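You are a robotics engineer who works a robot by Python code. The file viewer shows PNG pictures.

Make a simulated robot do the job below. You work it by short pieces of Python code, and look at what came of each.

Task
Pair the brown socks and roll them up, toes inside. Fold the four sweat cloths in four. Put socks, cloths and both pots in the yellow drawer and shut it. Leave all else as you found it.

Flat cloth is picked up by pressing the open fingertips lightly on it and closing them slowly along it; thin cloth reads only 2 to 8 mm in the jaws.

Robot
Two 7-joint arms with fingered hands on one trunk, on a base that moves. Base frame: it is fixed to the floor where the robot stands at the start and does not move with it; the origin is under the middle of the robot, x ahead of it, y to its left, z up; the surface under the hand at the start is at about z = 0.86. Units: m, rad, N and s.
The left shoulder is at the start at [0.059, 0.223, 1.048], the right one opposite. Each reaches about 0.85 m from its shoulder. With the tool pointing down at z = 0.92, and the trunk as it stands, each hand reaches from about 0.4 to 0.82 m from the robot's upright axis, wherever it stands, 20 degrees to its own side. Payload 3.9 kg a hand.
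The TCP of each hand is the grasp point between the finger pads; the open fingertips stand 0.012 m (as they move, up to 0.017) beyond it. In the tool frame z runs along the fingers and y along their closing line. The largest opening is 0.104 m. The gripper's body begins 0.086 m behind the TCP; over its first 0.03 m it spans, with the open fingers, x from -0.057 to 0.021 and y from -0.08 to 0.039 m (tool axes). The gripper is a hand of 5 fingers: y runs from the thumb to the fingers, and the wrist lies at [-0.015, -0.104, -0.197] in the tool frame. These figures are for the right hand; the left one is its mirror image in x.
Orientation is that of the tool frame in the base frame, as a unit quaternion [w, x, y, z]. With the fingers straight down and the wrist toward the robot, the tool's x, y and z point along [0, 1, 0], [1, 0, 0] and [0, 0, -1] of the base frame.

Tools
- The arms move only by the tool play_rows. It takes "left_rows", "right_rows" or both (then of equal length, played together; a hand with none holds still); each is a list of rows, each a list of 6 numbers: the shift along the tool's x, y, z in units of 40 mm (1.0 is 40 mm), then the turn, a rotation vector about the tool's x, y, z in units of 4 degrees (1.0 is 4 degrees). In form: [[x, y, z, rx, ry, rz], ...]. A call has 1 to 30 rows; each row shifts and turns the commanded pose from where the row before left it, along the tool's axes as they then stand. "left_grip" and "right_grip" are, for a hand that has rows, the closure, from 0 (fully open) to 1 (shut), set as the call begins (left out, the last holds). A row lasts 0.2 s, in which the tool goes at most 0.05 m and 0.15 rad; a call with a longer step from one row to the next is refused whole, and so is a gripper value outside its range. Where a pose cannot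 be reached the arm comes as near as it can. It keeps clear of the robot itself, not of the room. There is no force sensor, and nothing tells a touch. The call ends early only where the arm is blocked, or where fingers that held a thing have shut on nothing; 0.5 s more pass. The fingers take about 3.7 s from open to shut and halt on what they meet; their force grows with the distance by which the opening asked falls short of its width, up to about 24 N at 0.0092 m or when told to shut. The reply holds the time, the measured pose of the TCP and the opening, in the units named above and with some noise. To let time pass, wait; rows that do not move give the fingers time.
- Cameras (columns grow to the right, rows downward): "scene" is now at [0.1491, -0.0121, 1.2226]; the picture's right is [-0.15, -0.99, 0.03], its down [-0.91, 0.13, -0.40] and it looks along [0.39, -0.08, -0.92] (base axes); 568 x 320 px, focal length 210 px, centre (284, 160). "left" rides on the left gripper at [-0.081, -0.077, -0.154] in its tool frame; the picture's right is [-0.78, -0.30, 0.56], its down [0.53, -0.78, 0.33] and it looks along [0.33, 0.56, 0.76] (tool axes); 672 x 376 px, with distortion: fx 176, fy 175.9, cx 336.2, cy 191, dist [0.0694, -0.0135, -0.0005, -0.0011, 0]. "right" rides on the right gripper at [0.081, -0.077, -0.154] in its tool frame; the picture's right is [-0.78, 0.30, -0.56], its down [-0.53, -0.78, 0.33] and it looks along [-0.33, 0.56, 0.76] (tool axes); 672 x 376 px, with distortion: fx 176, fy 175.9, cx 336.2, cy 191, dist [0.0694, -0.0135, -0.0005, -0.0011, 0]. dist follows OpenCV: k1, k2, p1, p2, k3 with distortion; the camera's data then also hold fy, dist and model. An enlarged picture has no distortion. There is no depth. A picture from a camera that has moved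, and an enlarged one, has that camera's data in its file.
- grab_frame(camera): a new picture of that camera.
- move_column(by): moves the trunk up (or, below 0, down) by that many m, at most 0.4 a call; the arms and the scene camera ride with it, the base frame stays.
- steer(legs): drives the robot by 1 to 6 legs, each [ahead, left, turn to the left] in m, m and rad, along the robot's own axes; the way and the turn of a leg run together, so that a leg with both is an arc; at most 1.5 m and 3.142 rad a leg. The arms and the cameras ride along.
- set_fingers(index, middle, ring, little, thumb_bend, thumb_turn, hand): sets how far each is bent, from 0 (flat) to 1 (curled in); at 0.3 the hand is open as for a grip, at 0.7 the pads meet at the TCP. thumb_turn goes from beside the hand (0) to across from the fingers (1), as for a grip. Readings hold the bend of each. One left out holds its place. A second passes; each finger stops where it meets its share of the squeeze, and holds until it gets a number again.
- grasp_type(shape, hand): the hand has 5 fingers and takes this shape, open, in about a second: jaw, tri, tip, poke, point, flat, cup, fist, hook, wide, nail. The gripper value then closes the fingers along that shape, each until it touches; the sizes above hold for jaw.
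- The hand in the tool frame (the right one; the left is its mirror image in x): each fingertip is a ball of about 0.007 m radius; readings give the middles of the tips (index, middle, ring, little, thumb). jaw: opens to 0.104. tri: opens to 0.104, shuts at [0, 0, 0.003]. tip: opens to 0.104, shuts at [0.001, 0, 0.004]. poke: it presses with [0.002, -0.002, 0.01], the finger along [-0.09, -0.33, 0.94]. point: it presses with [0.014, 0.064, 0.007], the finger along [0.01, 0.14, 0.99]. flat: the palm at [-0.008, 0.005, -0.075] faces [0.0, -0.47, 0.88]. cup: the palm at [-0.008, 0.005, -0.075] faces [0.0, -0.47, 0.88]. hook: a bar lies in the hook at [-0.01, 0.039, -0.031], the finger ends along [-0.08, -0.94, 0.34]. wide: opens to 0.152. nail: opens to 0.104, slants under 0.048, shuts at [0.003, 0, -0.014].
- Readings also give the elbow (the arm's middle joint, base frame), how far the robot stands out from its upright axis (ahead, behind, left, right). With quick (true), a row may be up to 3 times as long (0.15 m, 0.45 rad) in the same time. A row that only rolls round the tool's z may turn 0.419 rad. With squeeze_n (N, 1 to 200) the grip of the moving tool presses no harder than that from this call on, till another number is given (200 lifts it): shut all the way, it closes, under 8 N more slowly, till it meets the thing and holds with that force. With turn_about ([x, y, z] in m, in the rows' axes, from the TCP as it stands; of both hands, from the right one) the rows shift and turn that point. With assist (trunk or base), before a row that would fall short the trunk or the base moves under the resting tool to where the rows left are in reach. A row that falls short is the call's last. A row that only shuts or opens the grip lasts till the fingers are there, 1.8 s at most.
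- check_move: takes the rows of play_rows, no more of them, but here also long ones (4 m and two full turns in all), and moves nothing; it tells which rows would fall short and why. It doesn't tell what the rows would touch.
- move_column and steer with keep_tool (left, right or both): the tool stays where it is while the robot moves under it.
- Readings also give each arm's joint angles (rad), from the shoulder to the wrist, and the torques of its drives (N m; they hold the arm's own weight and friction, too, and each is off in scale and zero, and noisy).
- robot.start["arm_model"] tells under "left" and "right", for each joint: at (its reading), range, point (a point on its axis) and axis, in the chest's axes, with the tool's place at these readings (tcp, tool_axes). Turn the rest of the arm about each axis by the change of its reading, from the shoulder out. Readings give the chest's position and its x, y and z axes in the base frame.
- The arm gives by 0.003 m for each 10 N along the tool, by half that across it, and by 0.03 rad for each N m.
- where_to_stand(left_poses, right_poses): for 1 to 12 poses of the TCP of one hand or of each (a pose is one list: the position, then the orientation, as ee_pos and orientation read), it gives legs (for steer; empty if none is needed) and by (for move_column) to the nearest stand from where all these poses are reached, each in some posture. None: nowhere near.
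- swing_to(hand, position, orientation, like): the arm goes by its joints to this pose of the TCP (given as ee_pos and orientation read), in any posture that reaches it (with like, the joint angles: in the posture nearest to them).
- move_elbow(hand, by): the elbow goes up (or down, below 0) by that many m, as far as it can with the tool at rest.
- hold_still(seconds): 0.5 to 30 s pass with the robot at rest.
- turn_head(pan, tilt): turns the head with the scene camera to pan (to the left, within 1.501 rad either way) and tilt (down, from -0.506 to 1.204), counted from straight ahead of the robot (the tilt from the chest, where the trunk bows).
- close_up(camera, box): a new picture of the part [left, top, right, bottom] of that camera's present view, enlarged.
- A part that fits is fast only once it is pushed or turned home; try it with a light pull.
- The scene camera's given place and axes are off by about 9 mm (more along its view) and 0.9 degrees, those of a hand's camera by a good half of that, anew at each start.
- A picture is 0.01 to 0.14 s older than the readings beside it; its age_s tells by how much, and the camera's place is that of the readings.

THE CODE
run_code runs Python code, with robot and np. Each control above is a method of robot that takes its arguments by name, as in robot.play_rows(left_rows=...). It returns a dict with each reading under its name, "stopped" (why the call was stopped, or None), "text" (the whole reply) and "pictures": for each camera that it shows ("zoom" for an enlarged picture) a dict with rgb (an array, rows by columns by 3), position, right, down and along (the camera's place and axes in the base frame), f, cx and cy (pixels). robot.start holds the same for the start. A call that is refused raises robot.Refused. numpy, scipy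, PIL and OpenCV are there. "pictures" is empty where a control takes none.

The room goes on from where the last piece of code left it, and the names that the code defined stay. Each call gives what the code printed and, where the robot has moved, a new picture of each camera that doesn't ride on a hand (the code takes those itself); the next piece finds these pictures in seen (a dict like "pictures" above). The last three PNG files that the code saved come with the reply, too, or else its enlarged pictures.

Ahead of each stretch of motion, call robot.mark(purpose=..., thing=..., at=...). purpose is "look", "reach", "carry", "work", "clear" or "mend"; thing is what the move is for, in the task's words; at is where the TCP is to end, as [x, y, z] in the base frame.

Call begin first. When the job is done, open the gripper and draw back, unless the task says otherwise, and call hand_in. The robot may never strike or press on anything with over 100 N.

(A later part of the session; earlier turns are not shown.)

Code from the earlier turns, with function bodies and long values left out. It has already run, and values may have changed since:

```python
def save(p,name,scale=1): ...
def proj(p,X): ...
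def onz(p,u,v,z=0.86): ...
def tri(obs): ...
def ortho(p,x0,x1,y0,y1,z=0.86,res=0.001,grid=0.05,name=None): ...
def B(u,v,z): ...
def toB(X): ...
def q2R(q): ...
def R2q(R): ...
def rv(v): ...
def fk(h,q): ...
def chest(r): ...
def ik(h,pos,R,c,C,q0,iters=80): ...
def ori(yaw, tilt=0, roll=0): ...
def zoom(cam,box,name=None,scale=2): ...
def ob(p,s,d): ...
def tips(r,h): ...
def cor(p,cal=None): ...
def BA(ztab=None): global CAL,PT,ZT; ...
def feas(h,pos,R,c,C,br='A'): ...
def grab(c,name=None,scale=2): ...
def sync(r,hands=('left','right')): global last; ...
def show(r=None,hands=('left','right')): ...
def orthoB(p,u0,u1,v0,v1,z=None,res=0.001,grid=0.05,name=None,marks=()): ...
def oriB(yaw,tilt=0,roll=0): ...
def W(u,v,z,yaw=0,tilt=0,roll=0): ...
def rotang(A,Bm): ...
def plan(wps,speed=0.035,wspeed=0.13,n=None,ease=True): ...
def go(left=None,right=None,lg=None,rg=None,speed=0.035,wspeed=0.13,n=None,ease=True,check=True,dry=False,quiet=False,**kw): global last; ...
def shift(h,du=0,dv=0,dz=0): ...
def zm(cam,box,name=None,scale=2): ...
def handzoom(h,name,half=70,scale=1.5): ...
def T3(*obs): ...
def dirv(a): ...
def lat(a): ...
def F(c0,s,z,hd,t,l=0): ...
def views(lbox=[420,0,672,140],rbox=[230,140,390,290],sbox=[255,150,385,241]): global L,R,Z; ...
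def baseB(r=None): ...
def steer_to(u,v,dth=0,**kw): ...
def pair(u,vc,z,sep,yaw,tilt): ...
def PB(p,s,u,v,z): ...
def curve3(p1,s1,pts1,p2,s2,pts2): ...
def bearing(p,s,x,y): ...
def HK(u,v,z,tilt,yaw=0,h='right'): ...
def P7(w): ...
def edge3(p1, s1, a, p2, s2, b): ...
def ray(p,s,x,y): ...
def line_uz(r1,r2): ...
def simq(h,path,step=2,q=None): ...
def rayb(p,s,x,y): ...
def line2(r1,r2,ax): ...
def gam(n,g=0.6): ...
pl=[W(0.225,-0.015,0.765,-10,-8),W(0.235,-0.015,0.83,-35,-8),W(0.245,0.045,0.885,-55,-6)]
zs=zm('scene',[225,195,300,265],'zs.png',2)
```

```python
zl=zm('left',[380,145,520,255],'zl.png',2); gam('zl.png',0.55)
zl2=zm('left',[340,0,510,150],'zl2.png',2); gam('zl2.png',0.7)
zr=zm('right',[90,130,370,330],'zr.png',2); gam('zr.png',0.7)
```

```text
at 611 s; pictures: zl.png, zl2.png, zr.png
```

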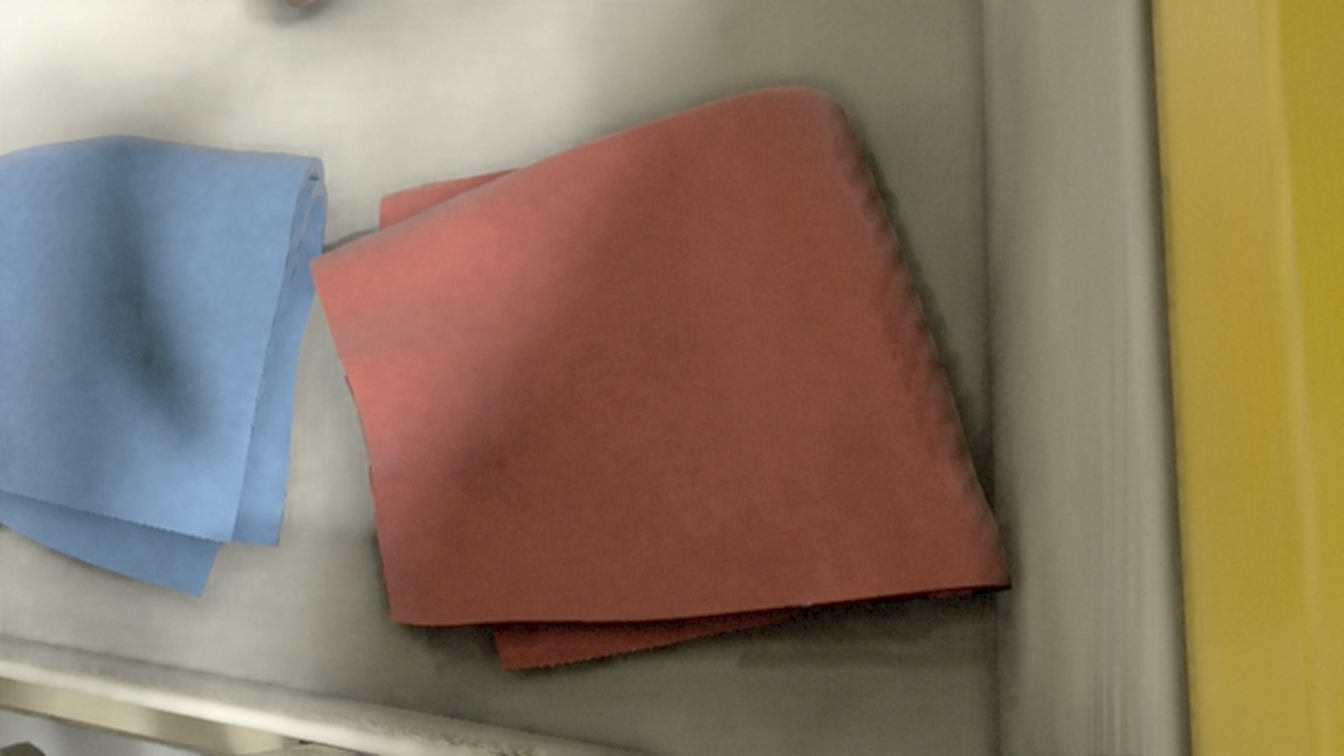

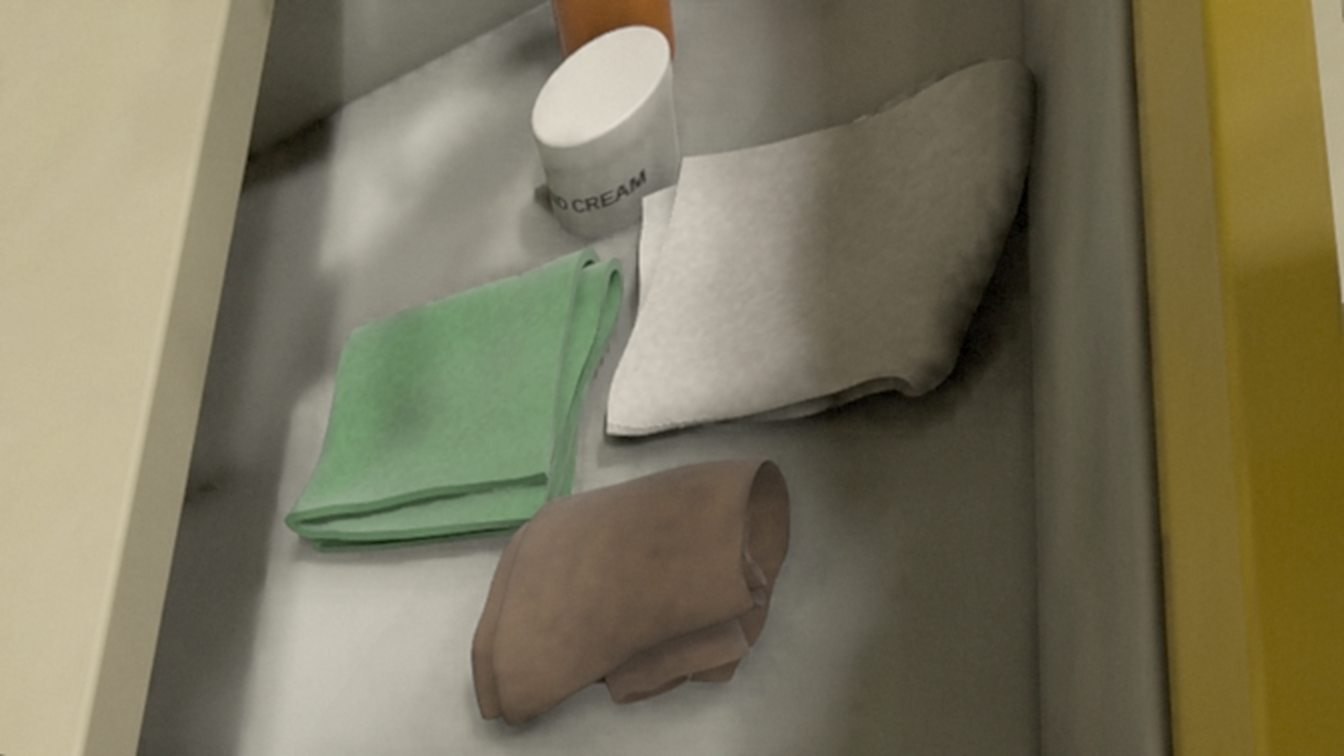

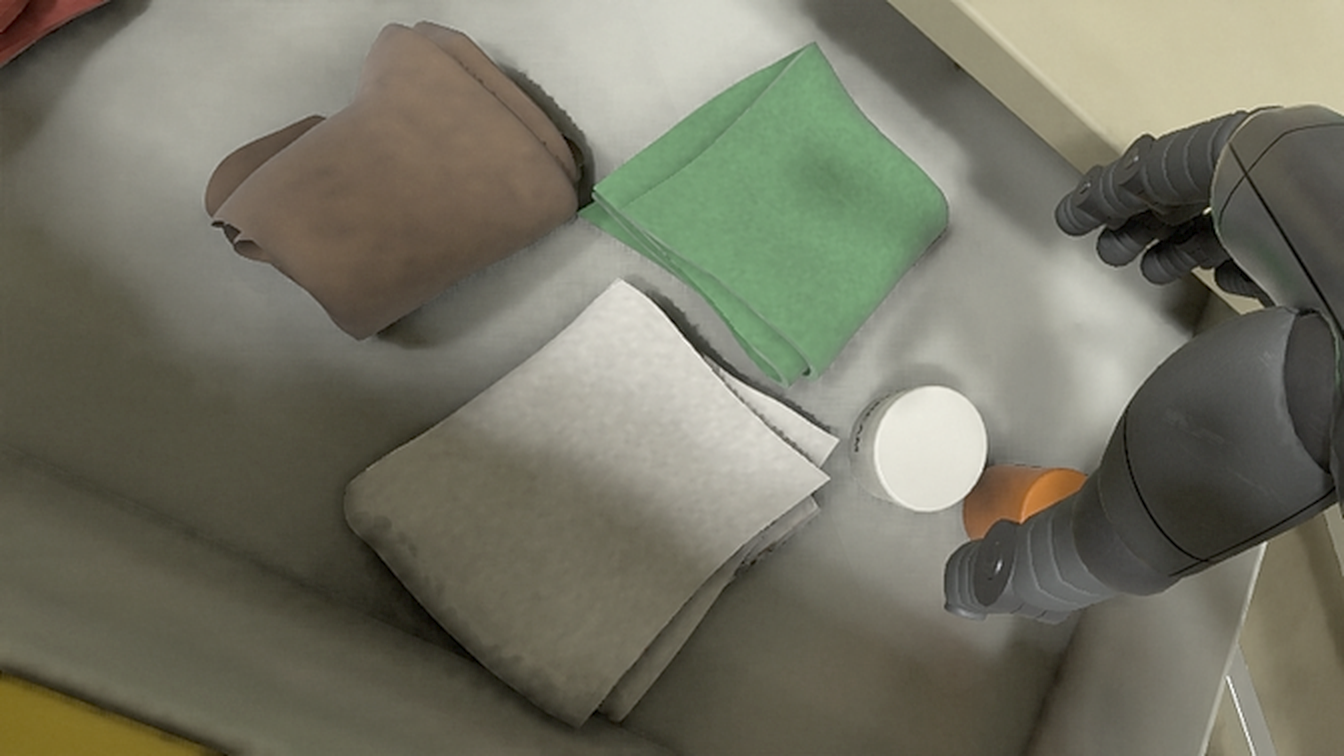

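```python
print(baseB())
for d,tl in [(0.22,60),(0.26,60),(0.29,60),(0.26,68)]:
    u0=0.243-d
    pp=[W(min(u0,-0.02)-0.005+d,-0.39,0.83,4,5),W(-0.005+d,-0.387,0.775,0,32),W(0.035+d,-0.385,0.755,0,tl),W(0.342+d,-0.385,0.755,0,tl)]
    print('d',d,'tilt',tl,go(right=pp,dry=True)); simq('right',pp,4)
```

```text
(array([-0.05717941, -0.09644467]), np.float64(-0.009463093942741141))
CHECK 21 rows: right hand would fall short: row 2, 3, 4 (row 2: joint 4 at its end (1 is at the shoulder); short by 0.026 m and 0.07 rad; another posture of the arm reaches the last pose; with assist the robot looks for a place from which the rows are in reach)
d 0.22 tilt 60 False
   0 0.005 [ 0.86  1.53 -1.3   2.48  0.69 -1.    1.09] [[-0.02, -0.65, 1.16], [0.15, -0.42, 1.08]]
   4 0.0 [ 0.61  1.45 -1.81  2.42 -0.75 -1.08  1.96] [[-0.02, -0.64, 1.13], [0.04, -0.41, 0.95]]
   8 0.0 [ 0.44  1.14 -1.85  2.   -1.32 -1.48  2.3 ] [[0.01, -0.61, 1.04], [0.02, -0.4, 0.82]]
   12 0.0 [ 0.48  0.99 -1.79  1.73 -1.4  -1.54  2.42] [[0.03, -0.58, 1.0], [0.07, -0.4, 0.76]]
   16 0.0 [ 0.66  0.87 -1.71  1.5  -1.27 -1.3   2.49] [[0.08, -0.56, 0.99], [0.2, -0.4, 0.76]]
   20 0.0 [ 0.83  0.61 -1.67  1.01 -1.25 -1.04  2.69] [[0.15, -0.5, 0.98], [0.34, -0.4, 0.76]]
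CHECK 20 rows: every row is in reach
d 0.26 tilt 60 True
   0 0.0 [ 0.86  1.51 -1.3   2.48  0.67 -1.02  1.1 ] [[-0.02, -0.65, 1.16], [0.16, -0.41, 1.08]]
   4 0.0 [ 0.48  1.39 -1.56  2.33 -0.69 -1.03  1.93] [[-0.01, -0.64, 1.11], [0.07, -0.41, 0.93]]
   8 0.0 [ 0.32  1.09 -1.59  1.89 -1.35 -1.36  2.32] [[-0.0, -0.6, 1.02], [0.06, -0.4, 0.8]]
   12 0.0 [ 0.41  0.95 -1.54  1.64 -1.41 -1.33  2.43] [[0.03, -0.58, 0.99], [0.13, -0.4, 0.76]]
   16 0.0 [ 0.64  0.75 -1.48  1.27 -1.34 -1.06  2.55] [[0.1, -0.53, 0.97], [0.28, -0.4, 0.76]]
   19 0.0 [ 0.8   0.49 -1.5   0.77 -1.42 -0.9   2.8 ] [[0.16, -0.46, 0.97], [0.38, -0.4, 0.76]]
CHECK 20 rows: every row is in reach
d 0.29 tilt 60 True
   0 0.0 [ 0.86  1.51 -1.3   2.48  0.67 -1.02  1.1 ] [[-0.02, -0.65, 1.16], [0.16, -0.41, 1.08]]
   4 0.0 [ 0.51  1.36 -1.52  2.3  -0.62 -0.99  1.89] [[-0.01, -0.64, 1.1], [0.09, -0.41, 0.93]]
   8 0.0 [ 0.35  1.07 -1.54  1.86 -1.31 -1.29  2.32] [[0.01, -0.6, 1.01], [0.09, -0.4, 0.8]]
   12 0.0 [ 0.44  0.92 -1.49  1.59 -1.4  -1.26  2.44] [[0.04, -0.57, 0.98], [0.16, -0.4, 0.76]]
   16 0.0 [ 0.67  0.69 -1.45  1.16 -1.37 -1.    2.59] [[0.11, -0.51, 0.97], [0.31, -0.4, 0.76]]
   19 0.0 [ 0.85  0.36 -1.52  0.51 -1.51 -0.86  2.96] [[0.18, -0.42, 0.97], [0.41, -0.4, 0.76]]
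CHECK 22 rows: every row is in reach
d 0.26 tilt 68 True
   0 0.0 [ 0.87  1.51 -1.3   2.48  0.67 -1.02  1.1 ] [[-0.02, -0.65, 1.16], [0.16, -0.41, 1.08]]
   4 0.0 [ 0.49  1.4  -1.55  2.35 -0.64 -1.01  1.9 ] [[-0.01, -0.64, 1.11], [0.08, -0.41, 0.94]]
   8 0.0 [ 0.32  1.13 -1.6   1.96 -1.32 -1.34  2.29] [[-0.0, -0.61, 1.03], [0.05, -0.4, 0.81]]
   12 0.0 [ 0.33  0.91 -1.57  1.57 -1.56 -1.53  2.49] [[0.02, -0.57, 0.97], [0.09, -0.4, 0.73]]
   16 0.0 [ 0.5   0.79 -1.51  1.35 -1.48 -1.33  2.57] [[0.06, -0.54, 0.96], [0.2, -0.4, 0.73]]
   20 0.0 [ 0.76  0.43 -1.51  0.65 -1.52 -1.08  2.9 ] [[0.16, -0.44, 0.95], [0.36, -0.4, 0.73]]
   21 0.002 [ 0.77  0.37 -1.49  0.52 -1.57 -1.05  2.97] [[0.17, -0.42, 0.95], [0.38, -0.4, 0.73]]
at 611 s; pictures: scene
```

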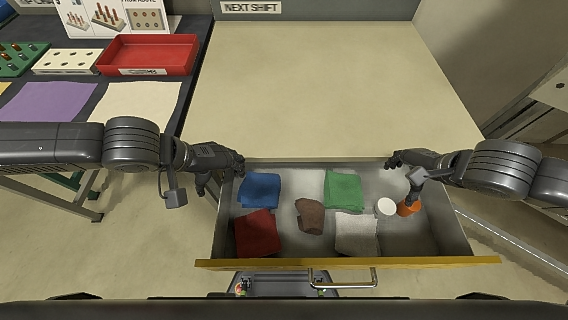

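```python
robot.mark(purpose='reach',thing='yellow drawer',at=B(0.04,-0.385,0.747).tolist())
r=steer_to(-0.317,-0.096); last=r; show(r)
p=grab('scene','s.png',2); p2=grab('right','r.png',2)
```

```text
base (array([-0.31663221, -0.09543822]), np.float64(-0.01846309394274115)) None
t 613.2 stopped None base [-0.2571, -0.208, 0.369] chest [-0.2807, -0.2174, 1.1799] pitch 1.9
left uvz [-0.0152  0.0452  0.885 ] err mm [0. 0. 0.] rot err [0. 0. 0.] gap 0.0883 bend [0.36, 0.36, 0.36, 0.36, 0.36, 0.98]
   tipz [0.8753 0.8762 0.8794 0.8957 0.8875] q [1.6, 1.087, -1.941, 2.416, 1.002, -0.845, 0.55] tau [8.45, 0.88, 3.98, 2.93, -0.61, 0.77, 0.04] elbow [-0.12  0.41  1.17]
right uvz [-0.0211 -0.391   0.8793] err mm [0. 0. 0.] rot err [0. 0. 0.] gap 0.0901 bend [0.35, 0.35, 0.35, 0.35, 0.36, 0.98]
   tipz [0.8686 0.8688 0.8705 0.8891 0.8836] q [0.904, 1.513, -1.264, 2.466, 0.792, -1.052, 1.03] tau [5.45, 6.59, 5.53, 1.93, -0.49, 0.32, 0.0] elbow [-0.28 -0.64  1.16]
at 613 s; pictures: scene, s.png, r.png
```

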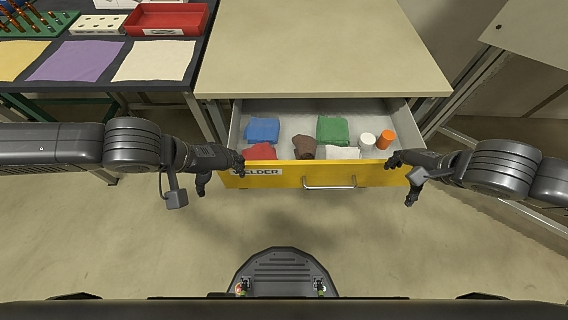

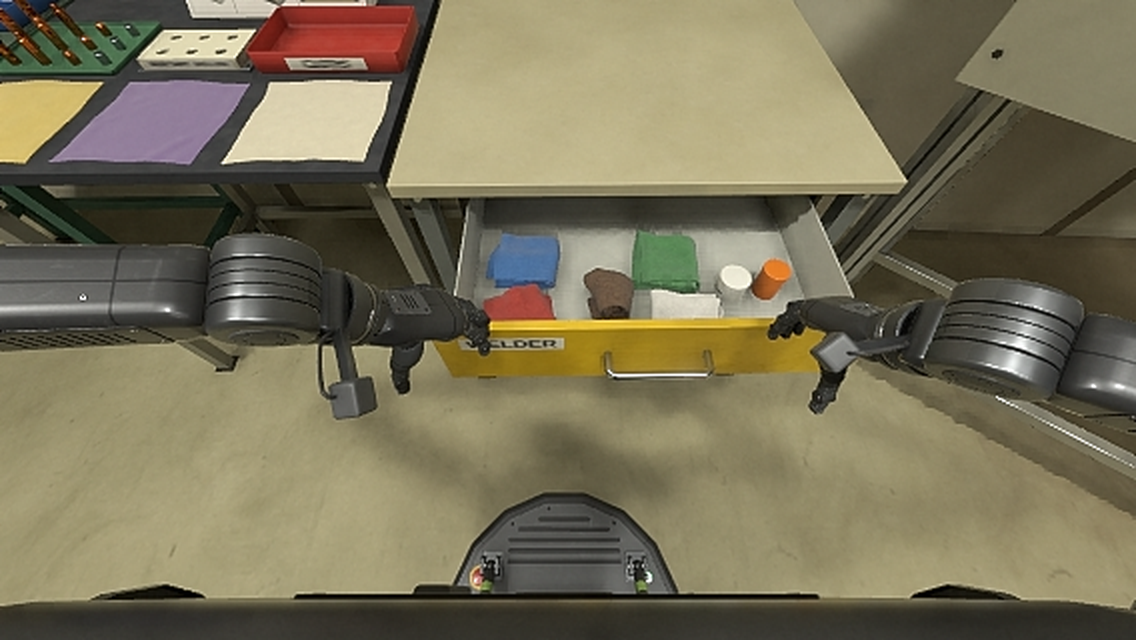

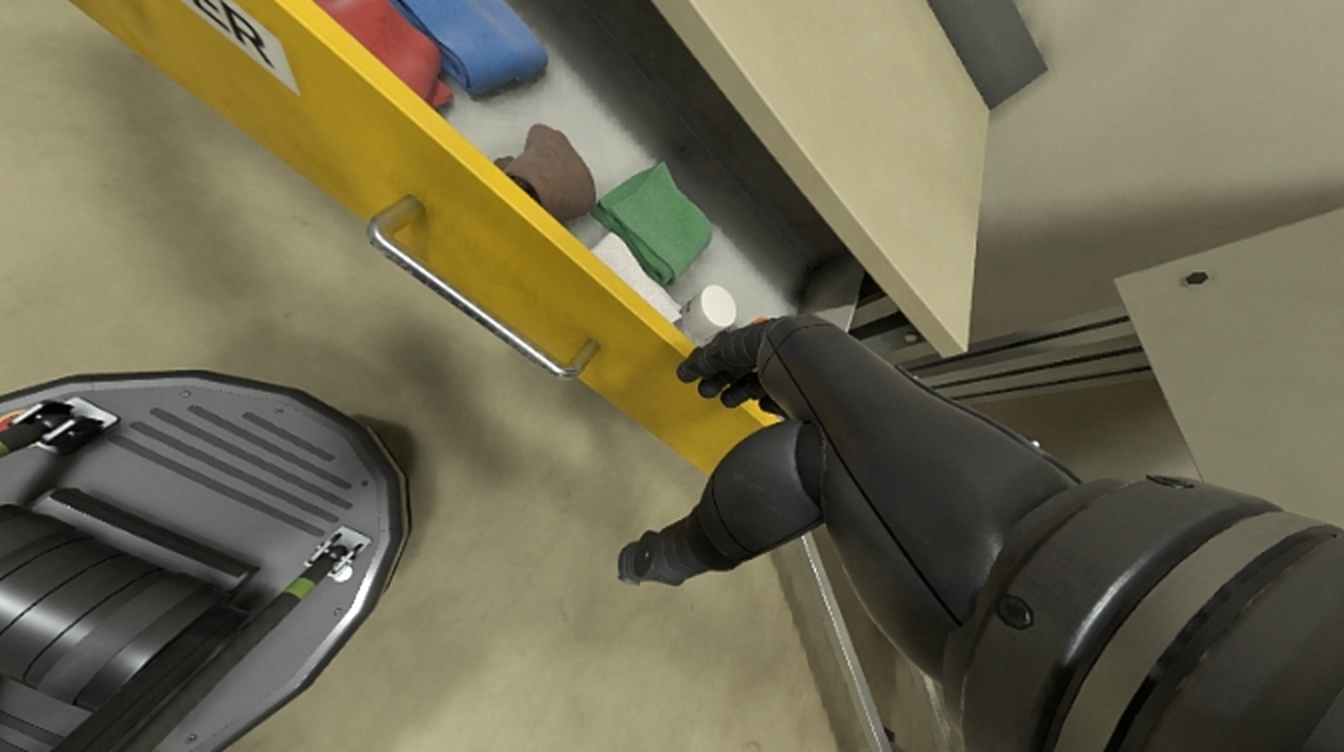

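```python
pp=[W(-0.026,-0.39,0.83,4,5),W(-0.008,-0.387,0.775,0,32),W(0.035,-0.385,0.747,0,60)]
if go(right=pp+[W(0.345,-0.385,0.747,0,60)],dry=True):
    r=go(right=pp,rg=0.95,n=16)
    print(toB(tips(last,'right')).round(4))
    pA=grab('scene','s.png',2); p2=grab('right','r.png',2); p3=grab('left','l.png',2)
```

```text
CHECK 20 rows: every row is in reach
t 616.8 stopped None base [-0.2571, -0.2081, 0.369] chest [-0.2802, -0.217, 1.1801] pitch 1.9
right uvz [ 0.0352 -0.3848  0.7471] err mm [0.2 0.2 0.1] rot err [ 0.2 -0.2 -0.2] gap 0.004 bend [0.67, 0.68, 0.68, 0.68, 0.68, 1.0]
   tipz [0.7532 0.7532 0.7551 0.7643 0.7357] q [0.309, 0.984, -1.571, 1.7, -1.482, -1.442, 2.419] tau [4.22, 7.59, 3.21, 3.18, -0.77, -1.0, 0.01] elbow [-0.26 -0.58  0.99]
[[ 0.0433 -0.3789  0.7532]
 [ 0.0427 -0.3962  0.7532]
 [ 0.0393 -0.4119  0.7551]
 [ 0.0308 -0.4283  0.7643]
 [ 0.0317 -0.3845  0.7357]]
at 617 s; pictures: scene, s.png, r.png, l.png
```

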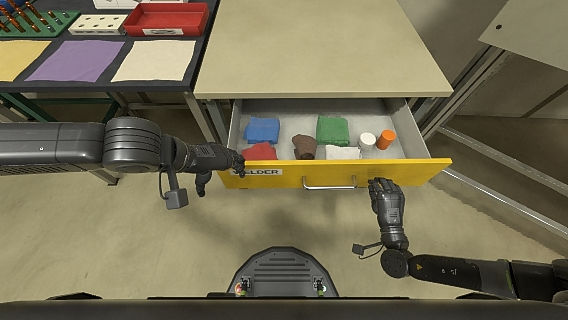

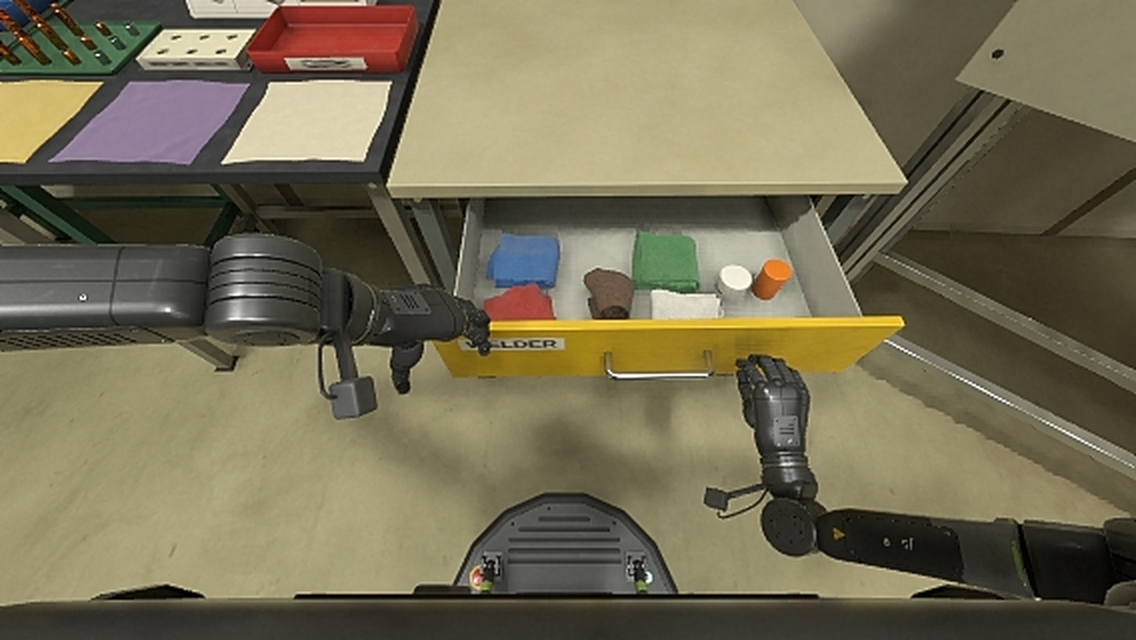

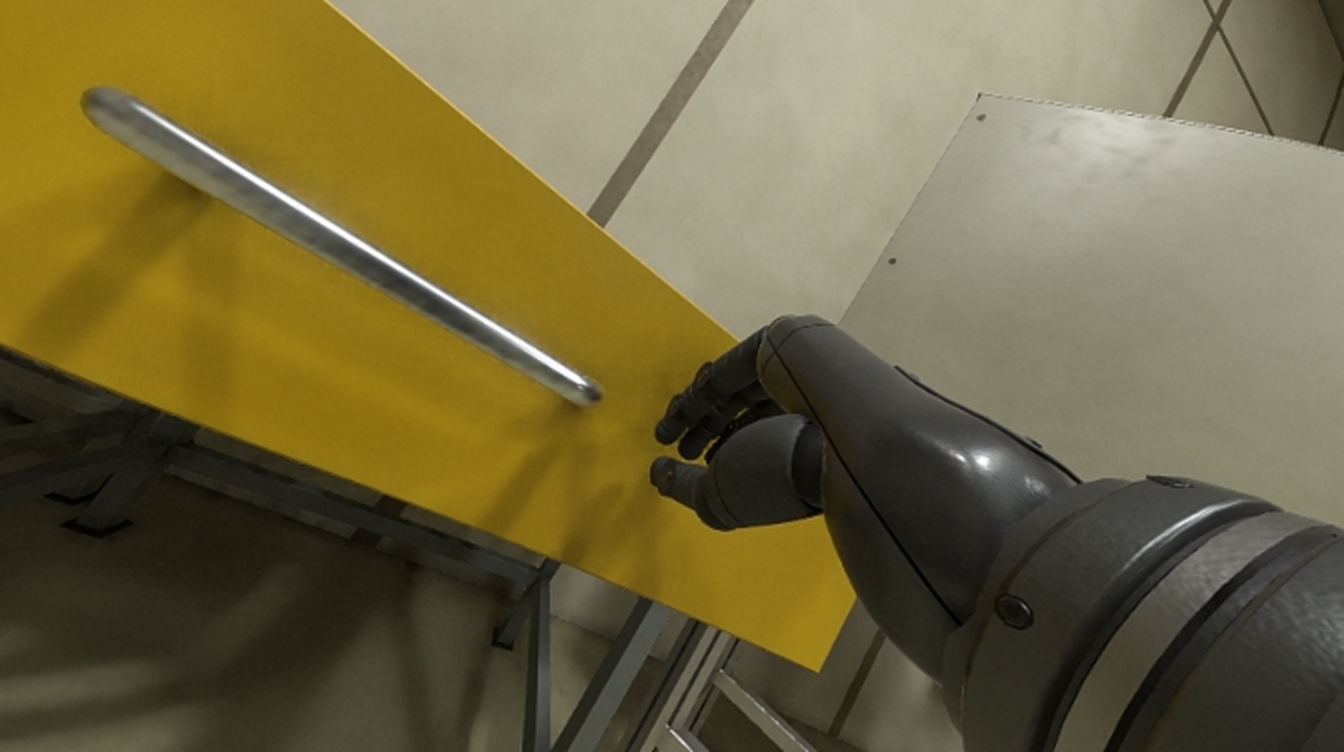

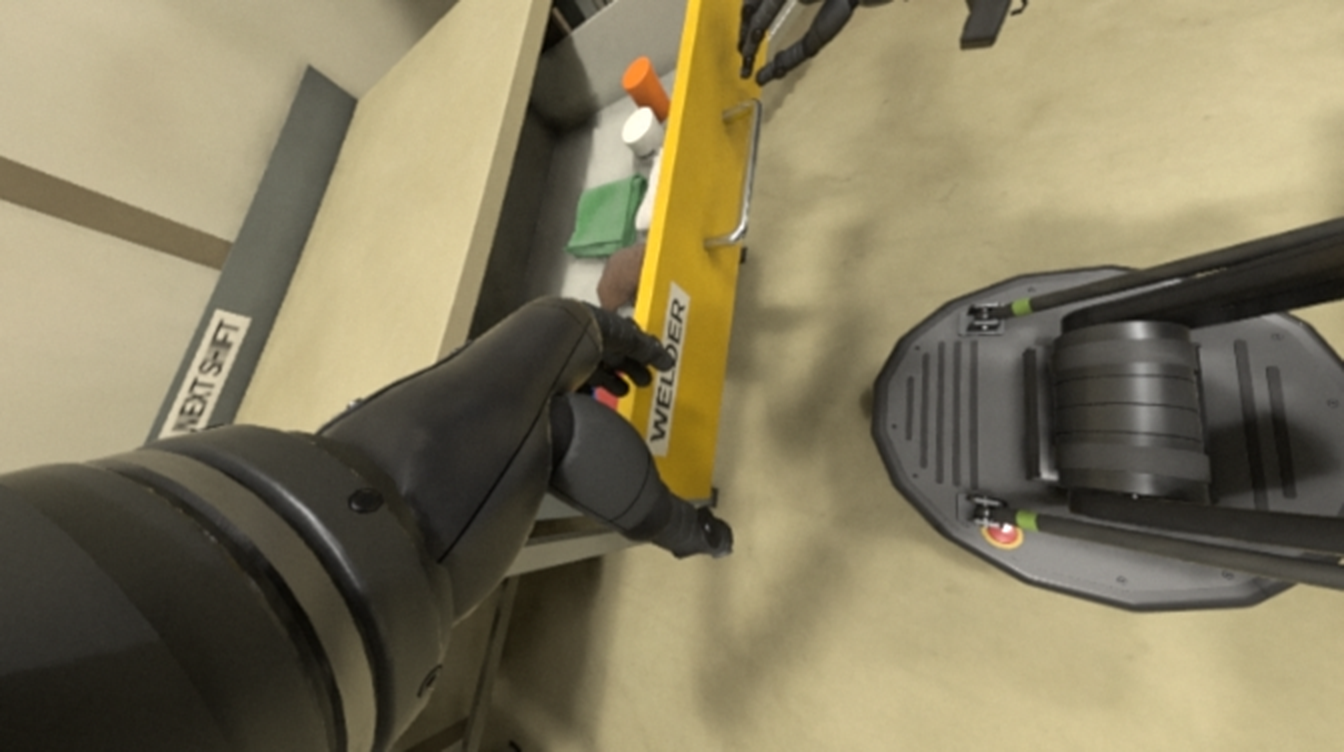

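```python
robot.mark(purpose='work',thing='yellow drawer',at=B(0.335,-0.385,0.747).tolist())
rows,ends=plan({'right':[W(0.285,-0.385,0.747,0,60)]},0.012,0.13,26,True)
print(np.diff([0.035]+[toB(e[0])[0] for e in ends['right']]).round(4))
```

```text
[0.0036 0.0082 0.0103 0.0103 0.0103 0.0103 0.0103 0.0103 0.0103 0.0103
 0.0103 0.0103 0.0103 0.0103 0.0103 0.0103 0.0103 0.0103 0.0103 0.0103
 0.0103 0.0103 0.0103 0.0103 0.0082 0.0036]
at 617 s; pictures: none, as the robot has not moved
```

```python
r=go(right=[W(0.285,-0.385,0.747,0,60)],n=26)
print(toB(tips(last,'right')).round(4))
pA=grab('scene','s.png',2); zs=zm('scene',[200,70,470,150],'zs.png',2); p3=grab('left','l.png',2)
```

```text
t 622.4 stopped None base [-0.2572, -0.2081, 0.369] chest [-0.2811, -0.217, 1.1802] pitch 1.8
right uvz [ 0.2803 -0.3851  0.7454] err mm [-4.7 -0.1 -1.6] rot err [ 0.2 -0.2 -0.2] gap 0.0047 bend [0.68, 0.68, 0.68, 0.68, 0.68, 1.0]
   tipz [0.7507 0.7516 0.7534 0.7626 0.734 ] q [0.695, 0.635, -1.468, 1.054, -1.389, -0.984, 2.646] tau [18.06, 3.99, 7.18, 0.87, -0.35, -0.94, -0.02] elbow [-0.14 -0.5   0.96]
[[ 0.288  -0.3788  0.7507]
 [ 0.2886 -0.3958  0.7516]
 [ 0.2844 -0.4122  0.7534]
 [ 0.2759 -0.4285  0.7626]
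 [ 0.2767 -0.3848  0.734 ]]
at 622 s; pictures: scene, s.png, zs.png, l.png
```

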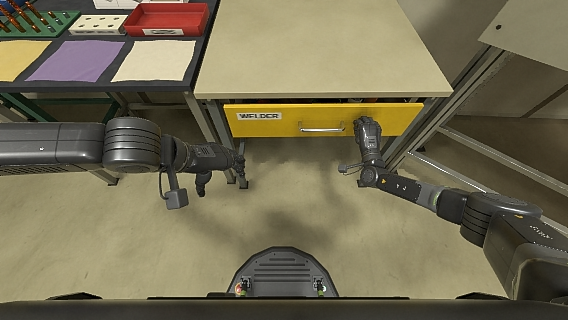

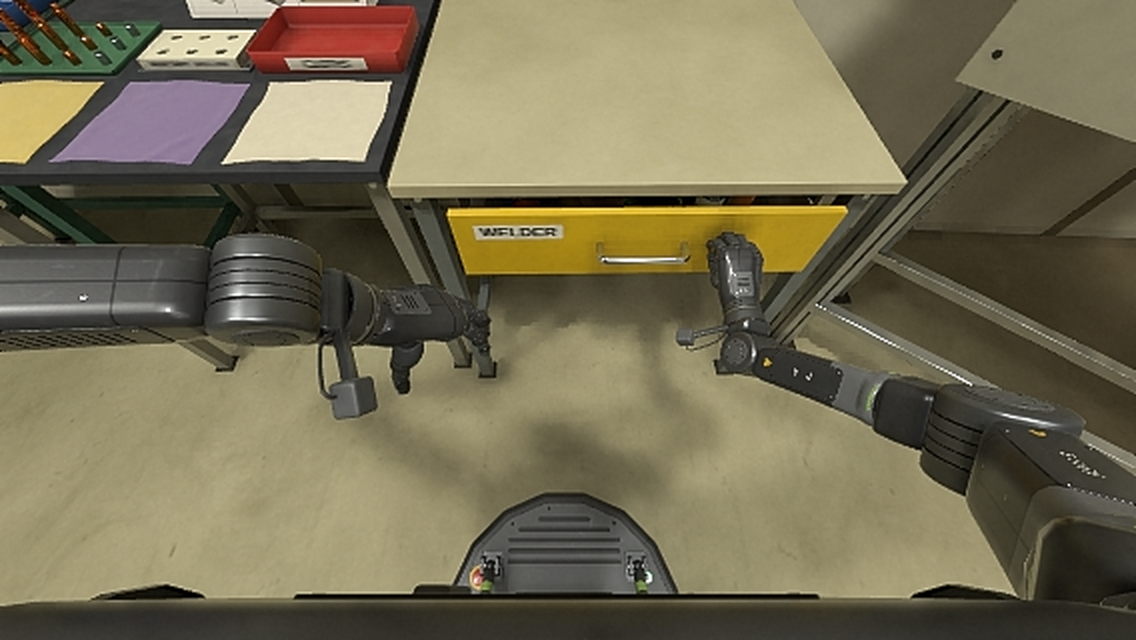

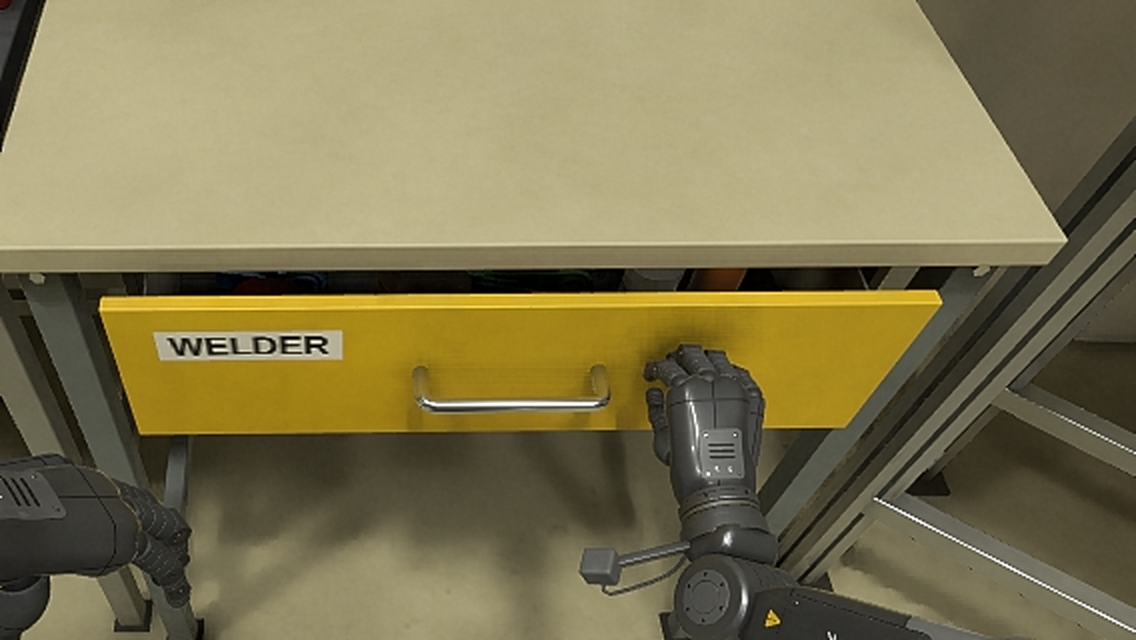

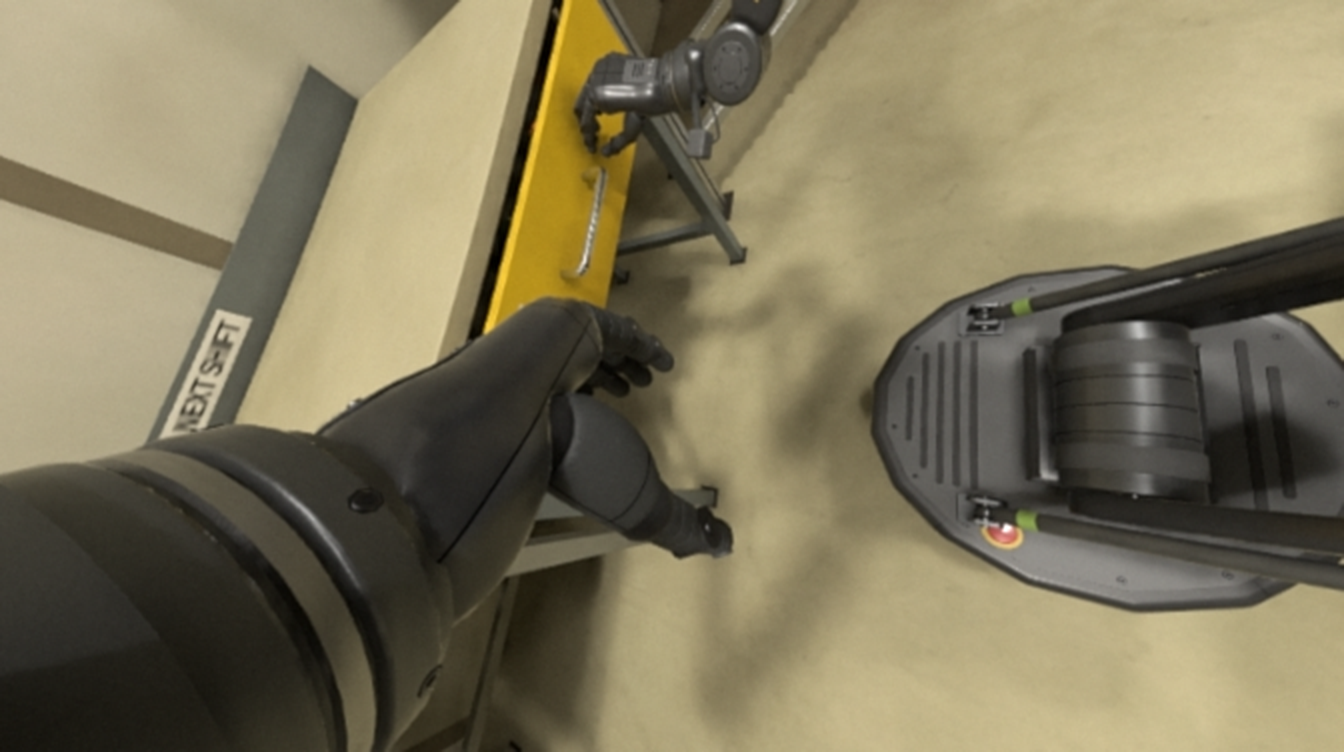

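```python
print('front top',PB(zs,2,101,308,0.829),PB(zs,2,520,306,0.829),PB(zs,2,940,303,0.829))
print('bench low',PB(zs,2,100,273,0.832),PB(zs,2,520,269,0.832),PB(zs,2,1040,265,0.832))
print('bar',PB(zs,2,512,406,0.7484))
z2=zm('scene',[335,88,405,130],'z2.png',2); gam('z2.png',0.6)
```

```text
front top [0.2979 0.0944 0.829 ] [ 0.2957 -0.2495  0.829 ] [ 0.2946 -0.5983  0.829 ]
bench low [0.3354 0.0993 0.832 ] [ 0.3357 -0.2537  0.832 ] [ 0.335  -0.6973  0.832 ]
bar [ 0.2562 -0.2514  0.7484]
at 622 s; pictures: z2.png
```

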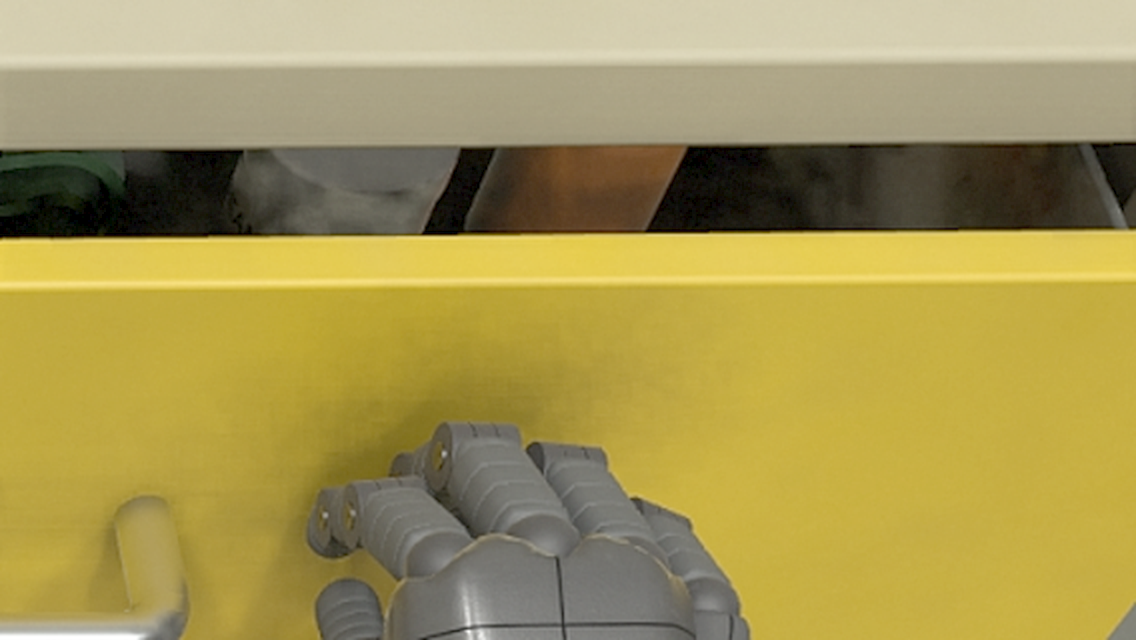

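```python
r=go(right=[W(0.341,-0.385,0.747,0,60)],n=10)
print(toB(tips(last,'right')).round(4))
zs=zm('scene',[200,70,470,150],'zs.png',2); z2=zm('scene',[285,88,405,135],'z2.png',2)
```

```text
t 624.9 stopped None base [-0.2573, -0.2081, 0.369] chest [-0.2827, -0.2172, 1.1802] pitch 1.7
right uvz [ 0.333  -0.3852  0.7466] err mm [-8.  -0.2 -0.4] rot err [-0.  -0.2 -0.1] gap 0.0041 bend [0.7, 0.7, 0.68, 0.68, 0.68, 1.0]
   tipz [0.7524 0.7529 0.7546 0.7638 0.7352] q [0.782, 0.48, -1.484, 0.749, -1.459, -0.906, 2.813] tau [21.77, 2.56, 6.36, 0.27, -0.03, -0.53, -0.12] elbow [-0.1  -0.46  0.96]
[[ 0.3398 -0.3795  0.7524]
 [ 0.3387 -0.396   0.7529]
 [ 0.337  -0.4122  0.7546]
 [ 0.3285 -0.4286  0.7638]
 [ 0.3295 -0.3848  0.7352]]
at 625 s; pictures: scene, zs.png, z2.png
```

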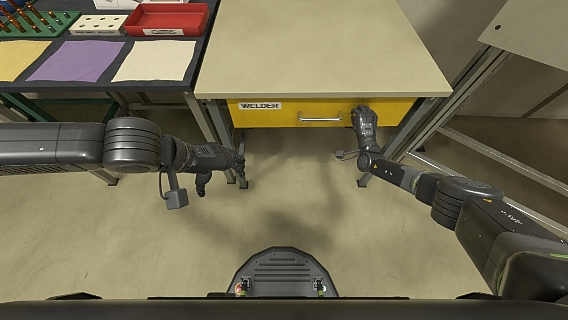

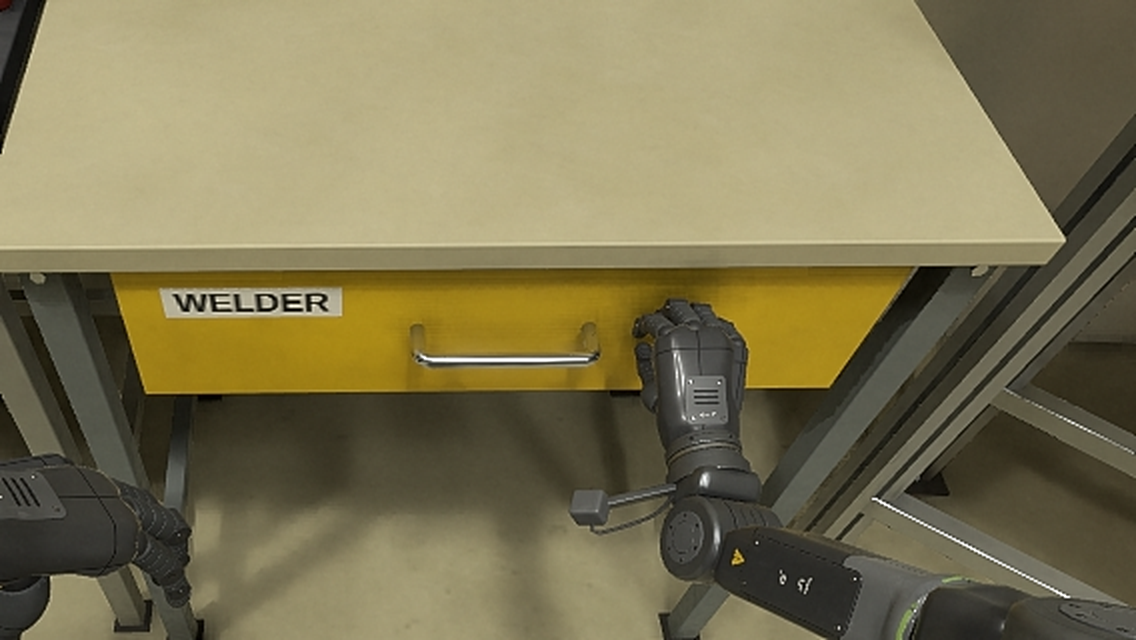

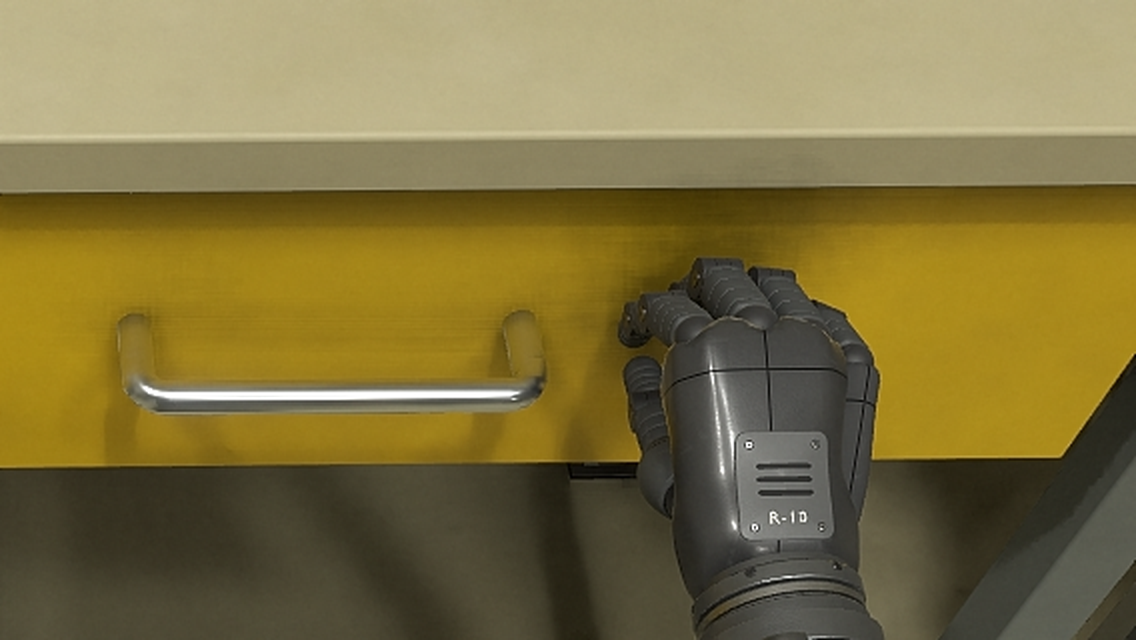

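```python
print('bar',PB(z2,2,335,398,0.7484),PB(zs,2,506,361,0.7484),'(shut: 0.3083)')
print('bench low',PB(z2,2,335,189,0.832))
print('front bottom',PB(z2,2,335,465,0.659))
```

```text
bar [ 0.3084 -0.2523  0.7484] [ 0.3081 -0.252   0.7484] (shut: 0.3083)
bench low [ 0.337  -0.2424  0.832 ]
front bottom [ 0.3487 -0.2705  0.659 ]
at 625 s; pictures: none, as the robot has not moved
```

```python
robot.mark(purpose='clear',thing='yellow drawer',at=B(0.13,-0.385,0.78).tolist())
r=go(right=[W(0.25,-0.385,0.752,0,58),W(0.13,-0.385,0.78,0,48)],rg=0.1,n=15)
show()
pA=grab('scene','s.png',2); z2=zm('scene',[285,88,405,135],'z2.png',2)
print('bar',PB(z2,2,335,398,0.7484))
```

```text
t 628.3 stopped None base [-0.2571, -0.2081, 0.369] chest [-0.2797, -0.2168, 1.1795] pitch 1.9
right uvz [ 0.1294 -0.3851  0.78  ] err mm [-0.6 -0.1 -0. ] rot err [-0.1 -0.   0.1] gap 0.0946 bend [0.34, 0.34, 0.34, 0.35, 0.34, 0.98]
   tipz [0.8164 0.8179 0.8207 0.8294 0.7364] q [0.518, 1.052, -1.463, 1.834, -1.11, -1.072, 2.229] tau [7.48, 7.74, 4.95, 3.41, -0.84, -0.73, 0.01] elbow [-0.23 -0.59  1.02]
t 628.3 stopped None base [-0.2571, -0.2081, 0.369] chest [-0.2797, -0.2168, 1.1795] pitch 1.9
left uvz [-0.0143  0.0454  0.8846] err mm [ 0.9  0.2 -0.4] rot err [0. 0. 0.] gap 0.0883 bend [0.36, 0.36, 0.36, 0.36, 0.36, 0.98]
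   tipz [0.8749 0.8758 0.879  0.8953 0.8871] q [1.602, 1.087, -1.941, 2.416, 1.005, -0.845, 0.55] tau [8.73, 0.44, 4.51, 2.81, -0.58, 0.69, -0.01] elbow [-0.12  0.41  1.17]
right uvz [ 0.1294 -0.3851  0.78  ] err mm [-0.6 -0.1 -0. ] rot err [-0.1 -0.   0.1] gap 0.0946 bend [0.34, 0.34, 0.34, 0.35, 0.34, 0.98]
   tipz [0.8164 0.8179 0.8207 0.8294 0.7364] q [0.518, 1.052, -1.463, 1.834, -1.11, -1.072, 2.229] tau [7.48, 7.74, 4.95, 3.41, -0.84, -0.73, 0.01] elbow [-0.23 -0.59  1.02]
bar [ 0.308  -0.2519  0.7484]
at 628 s; pictures: scene, s.png, z2.png
```

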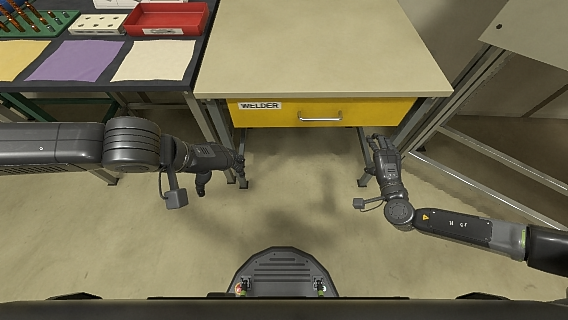

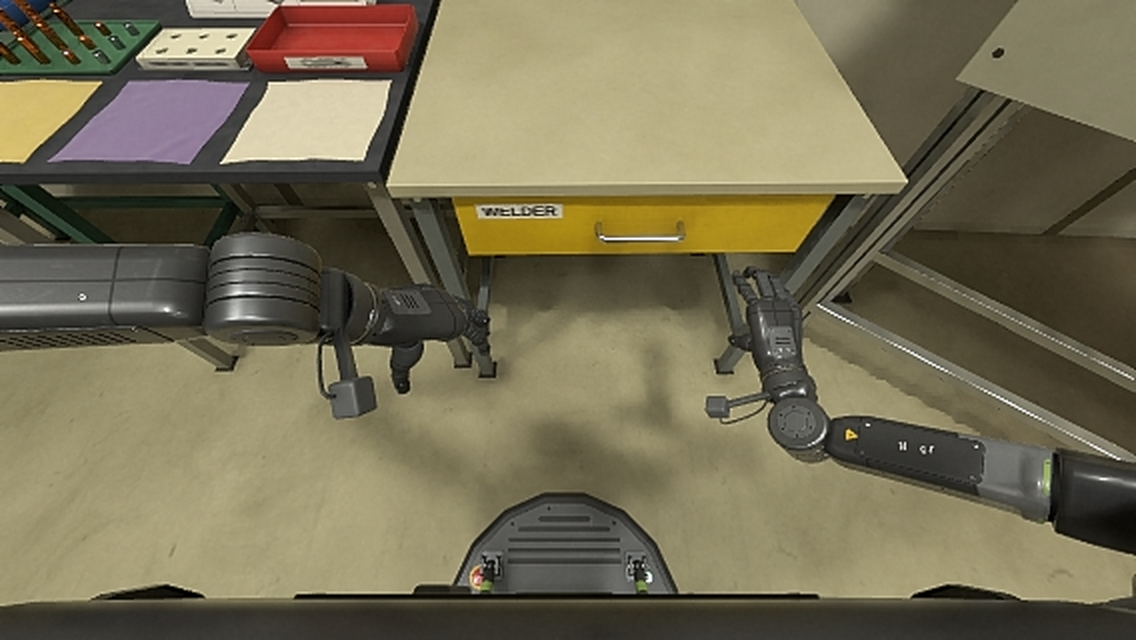

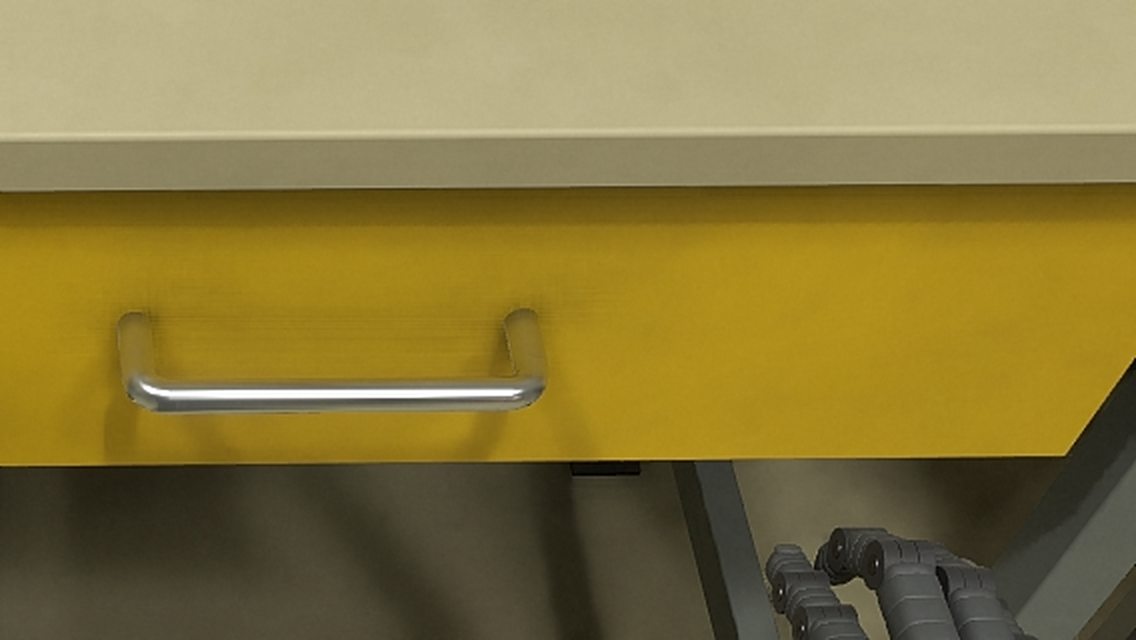

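Request:
hand_in()

```text
Handed in.
```

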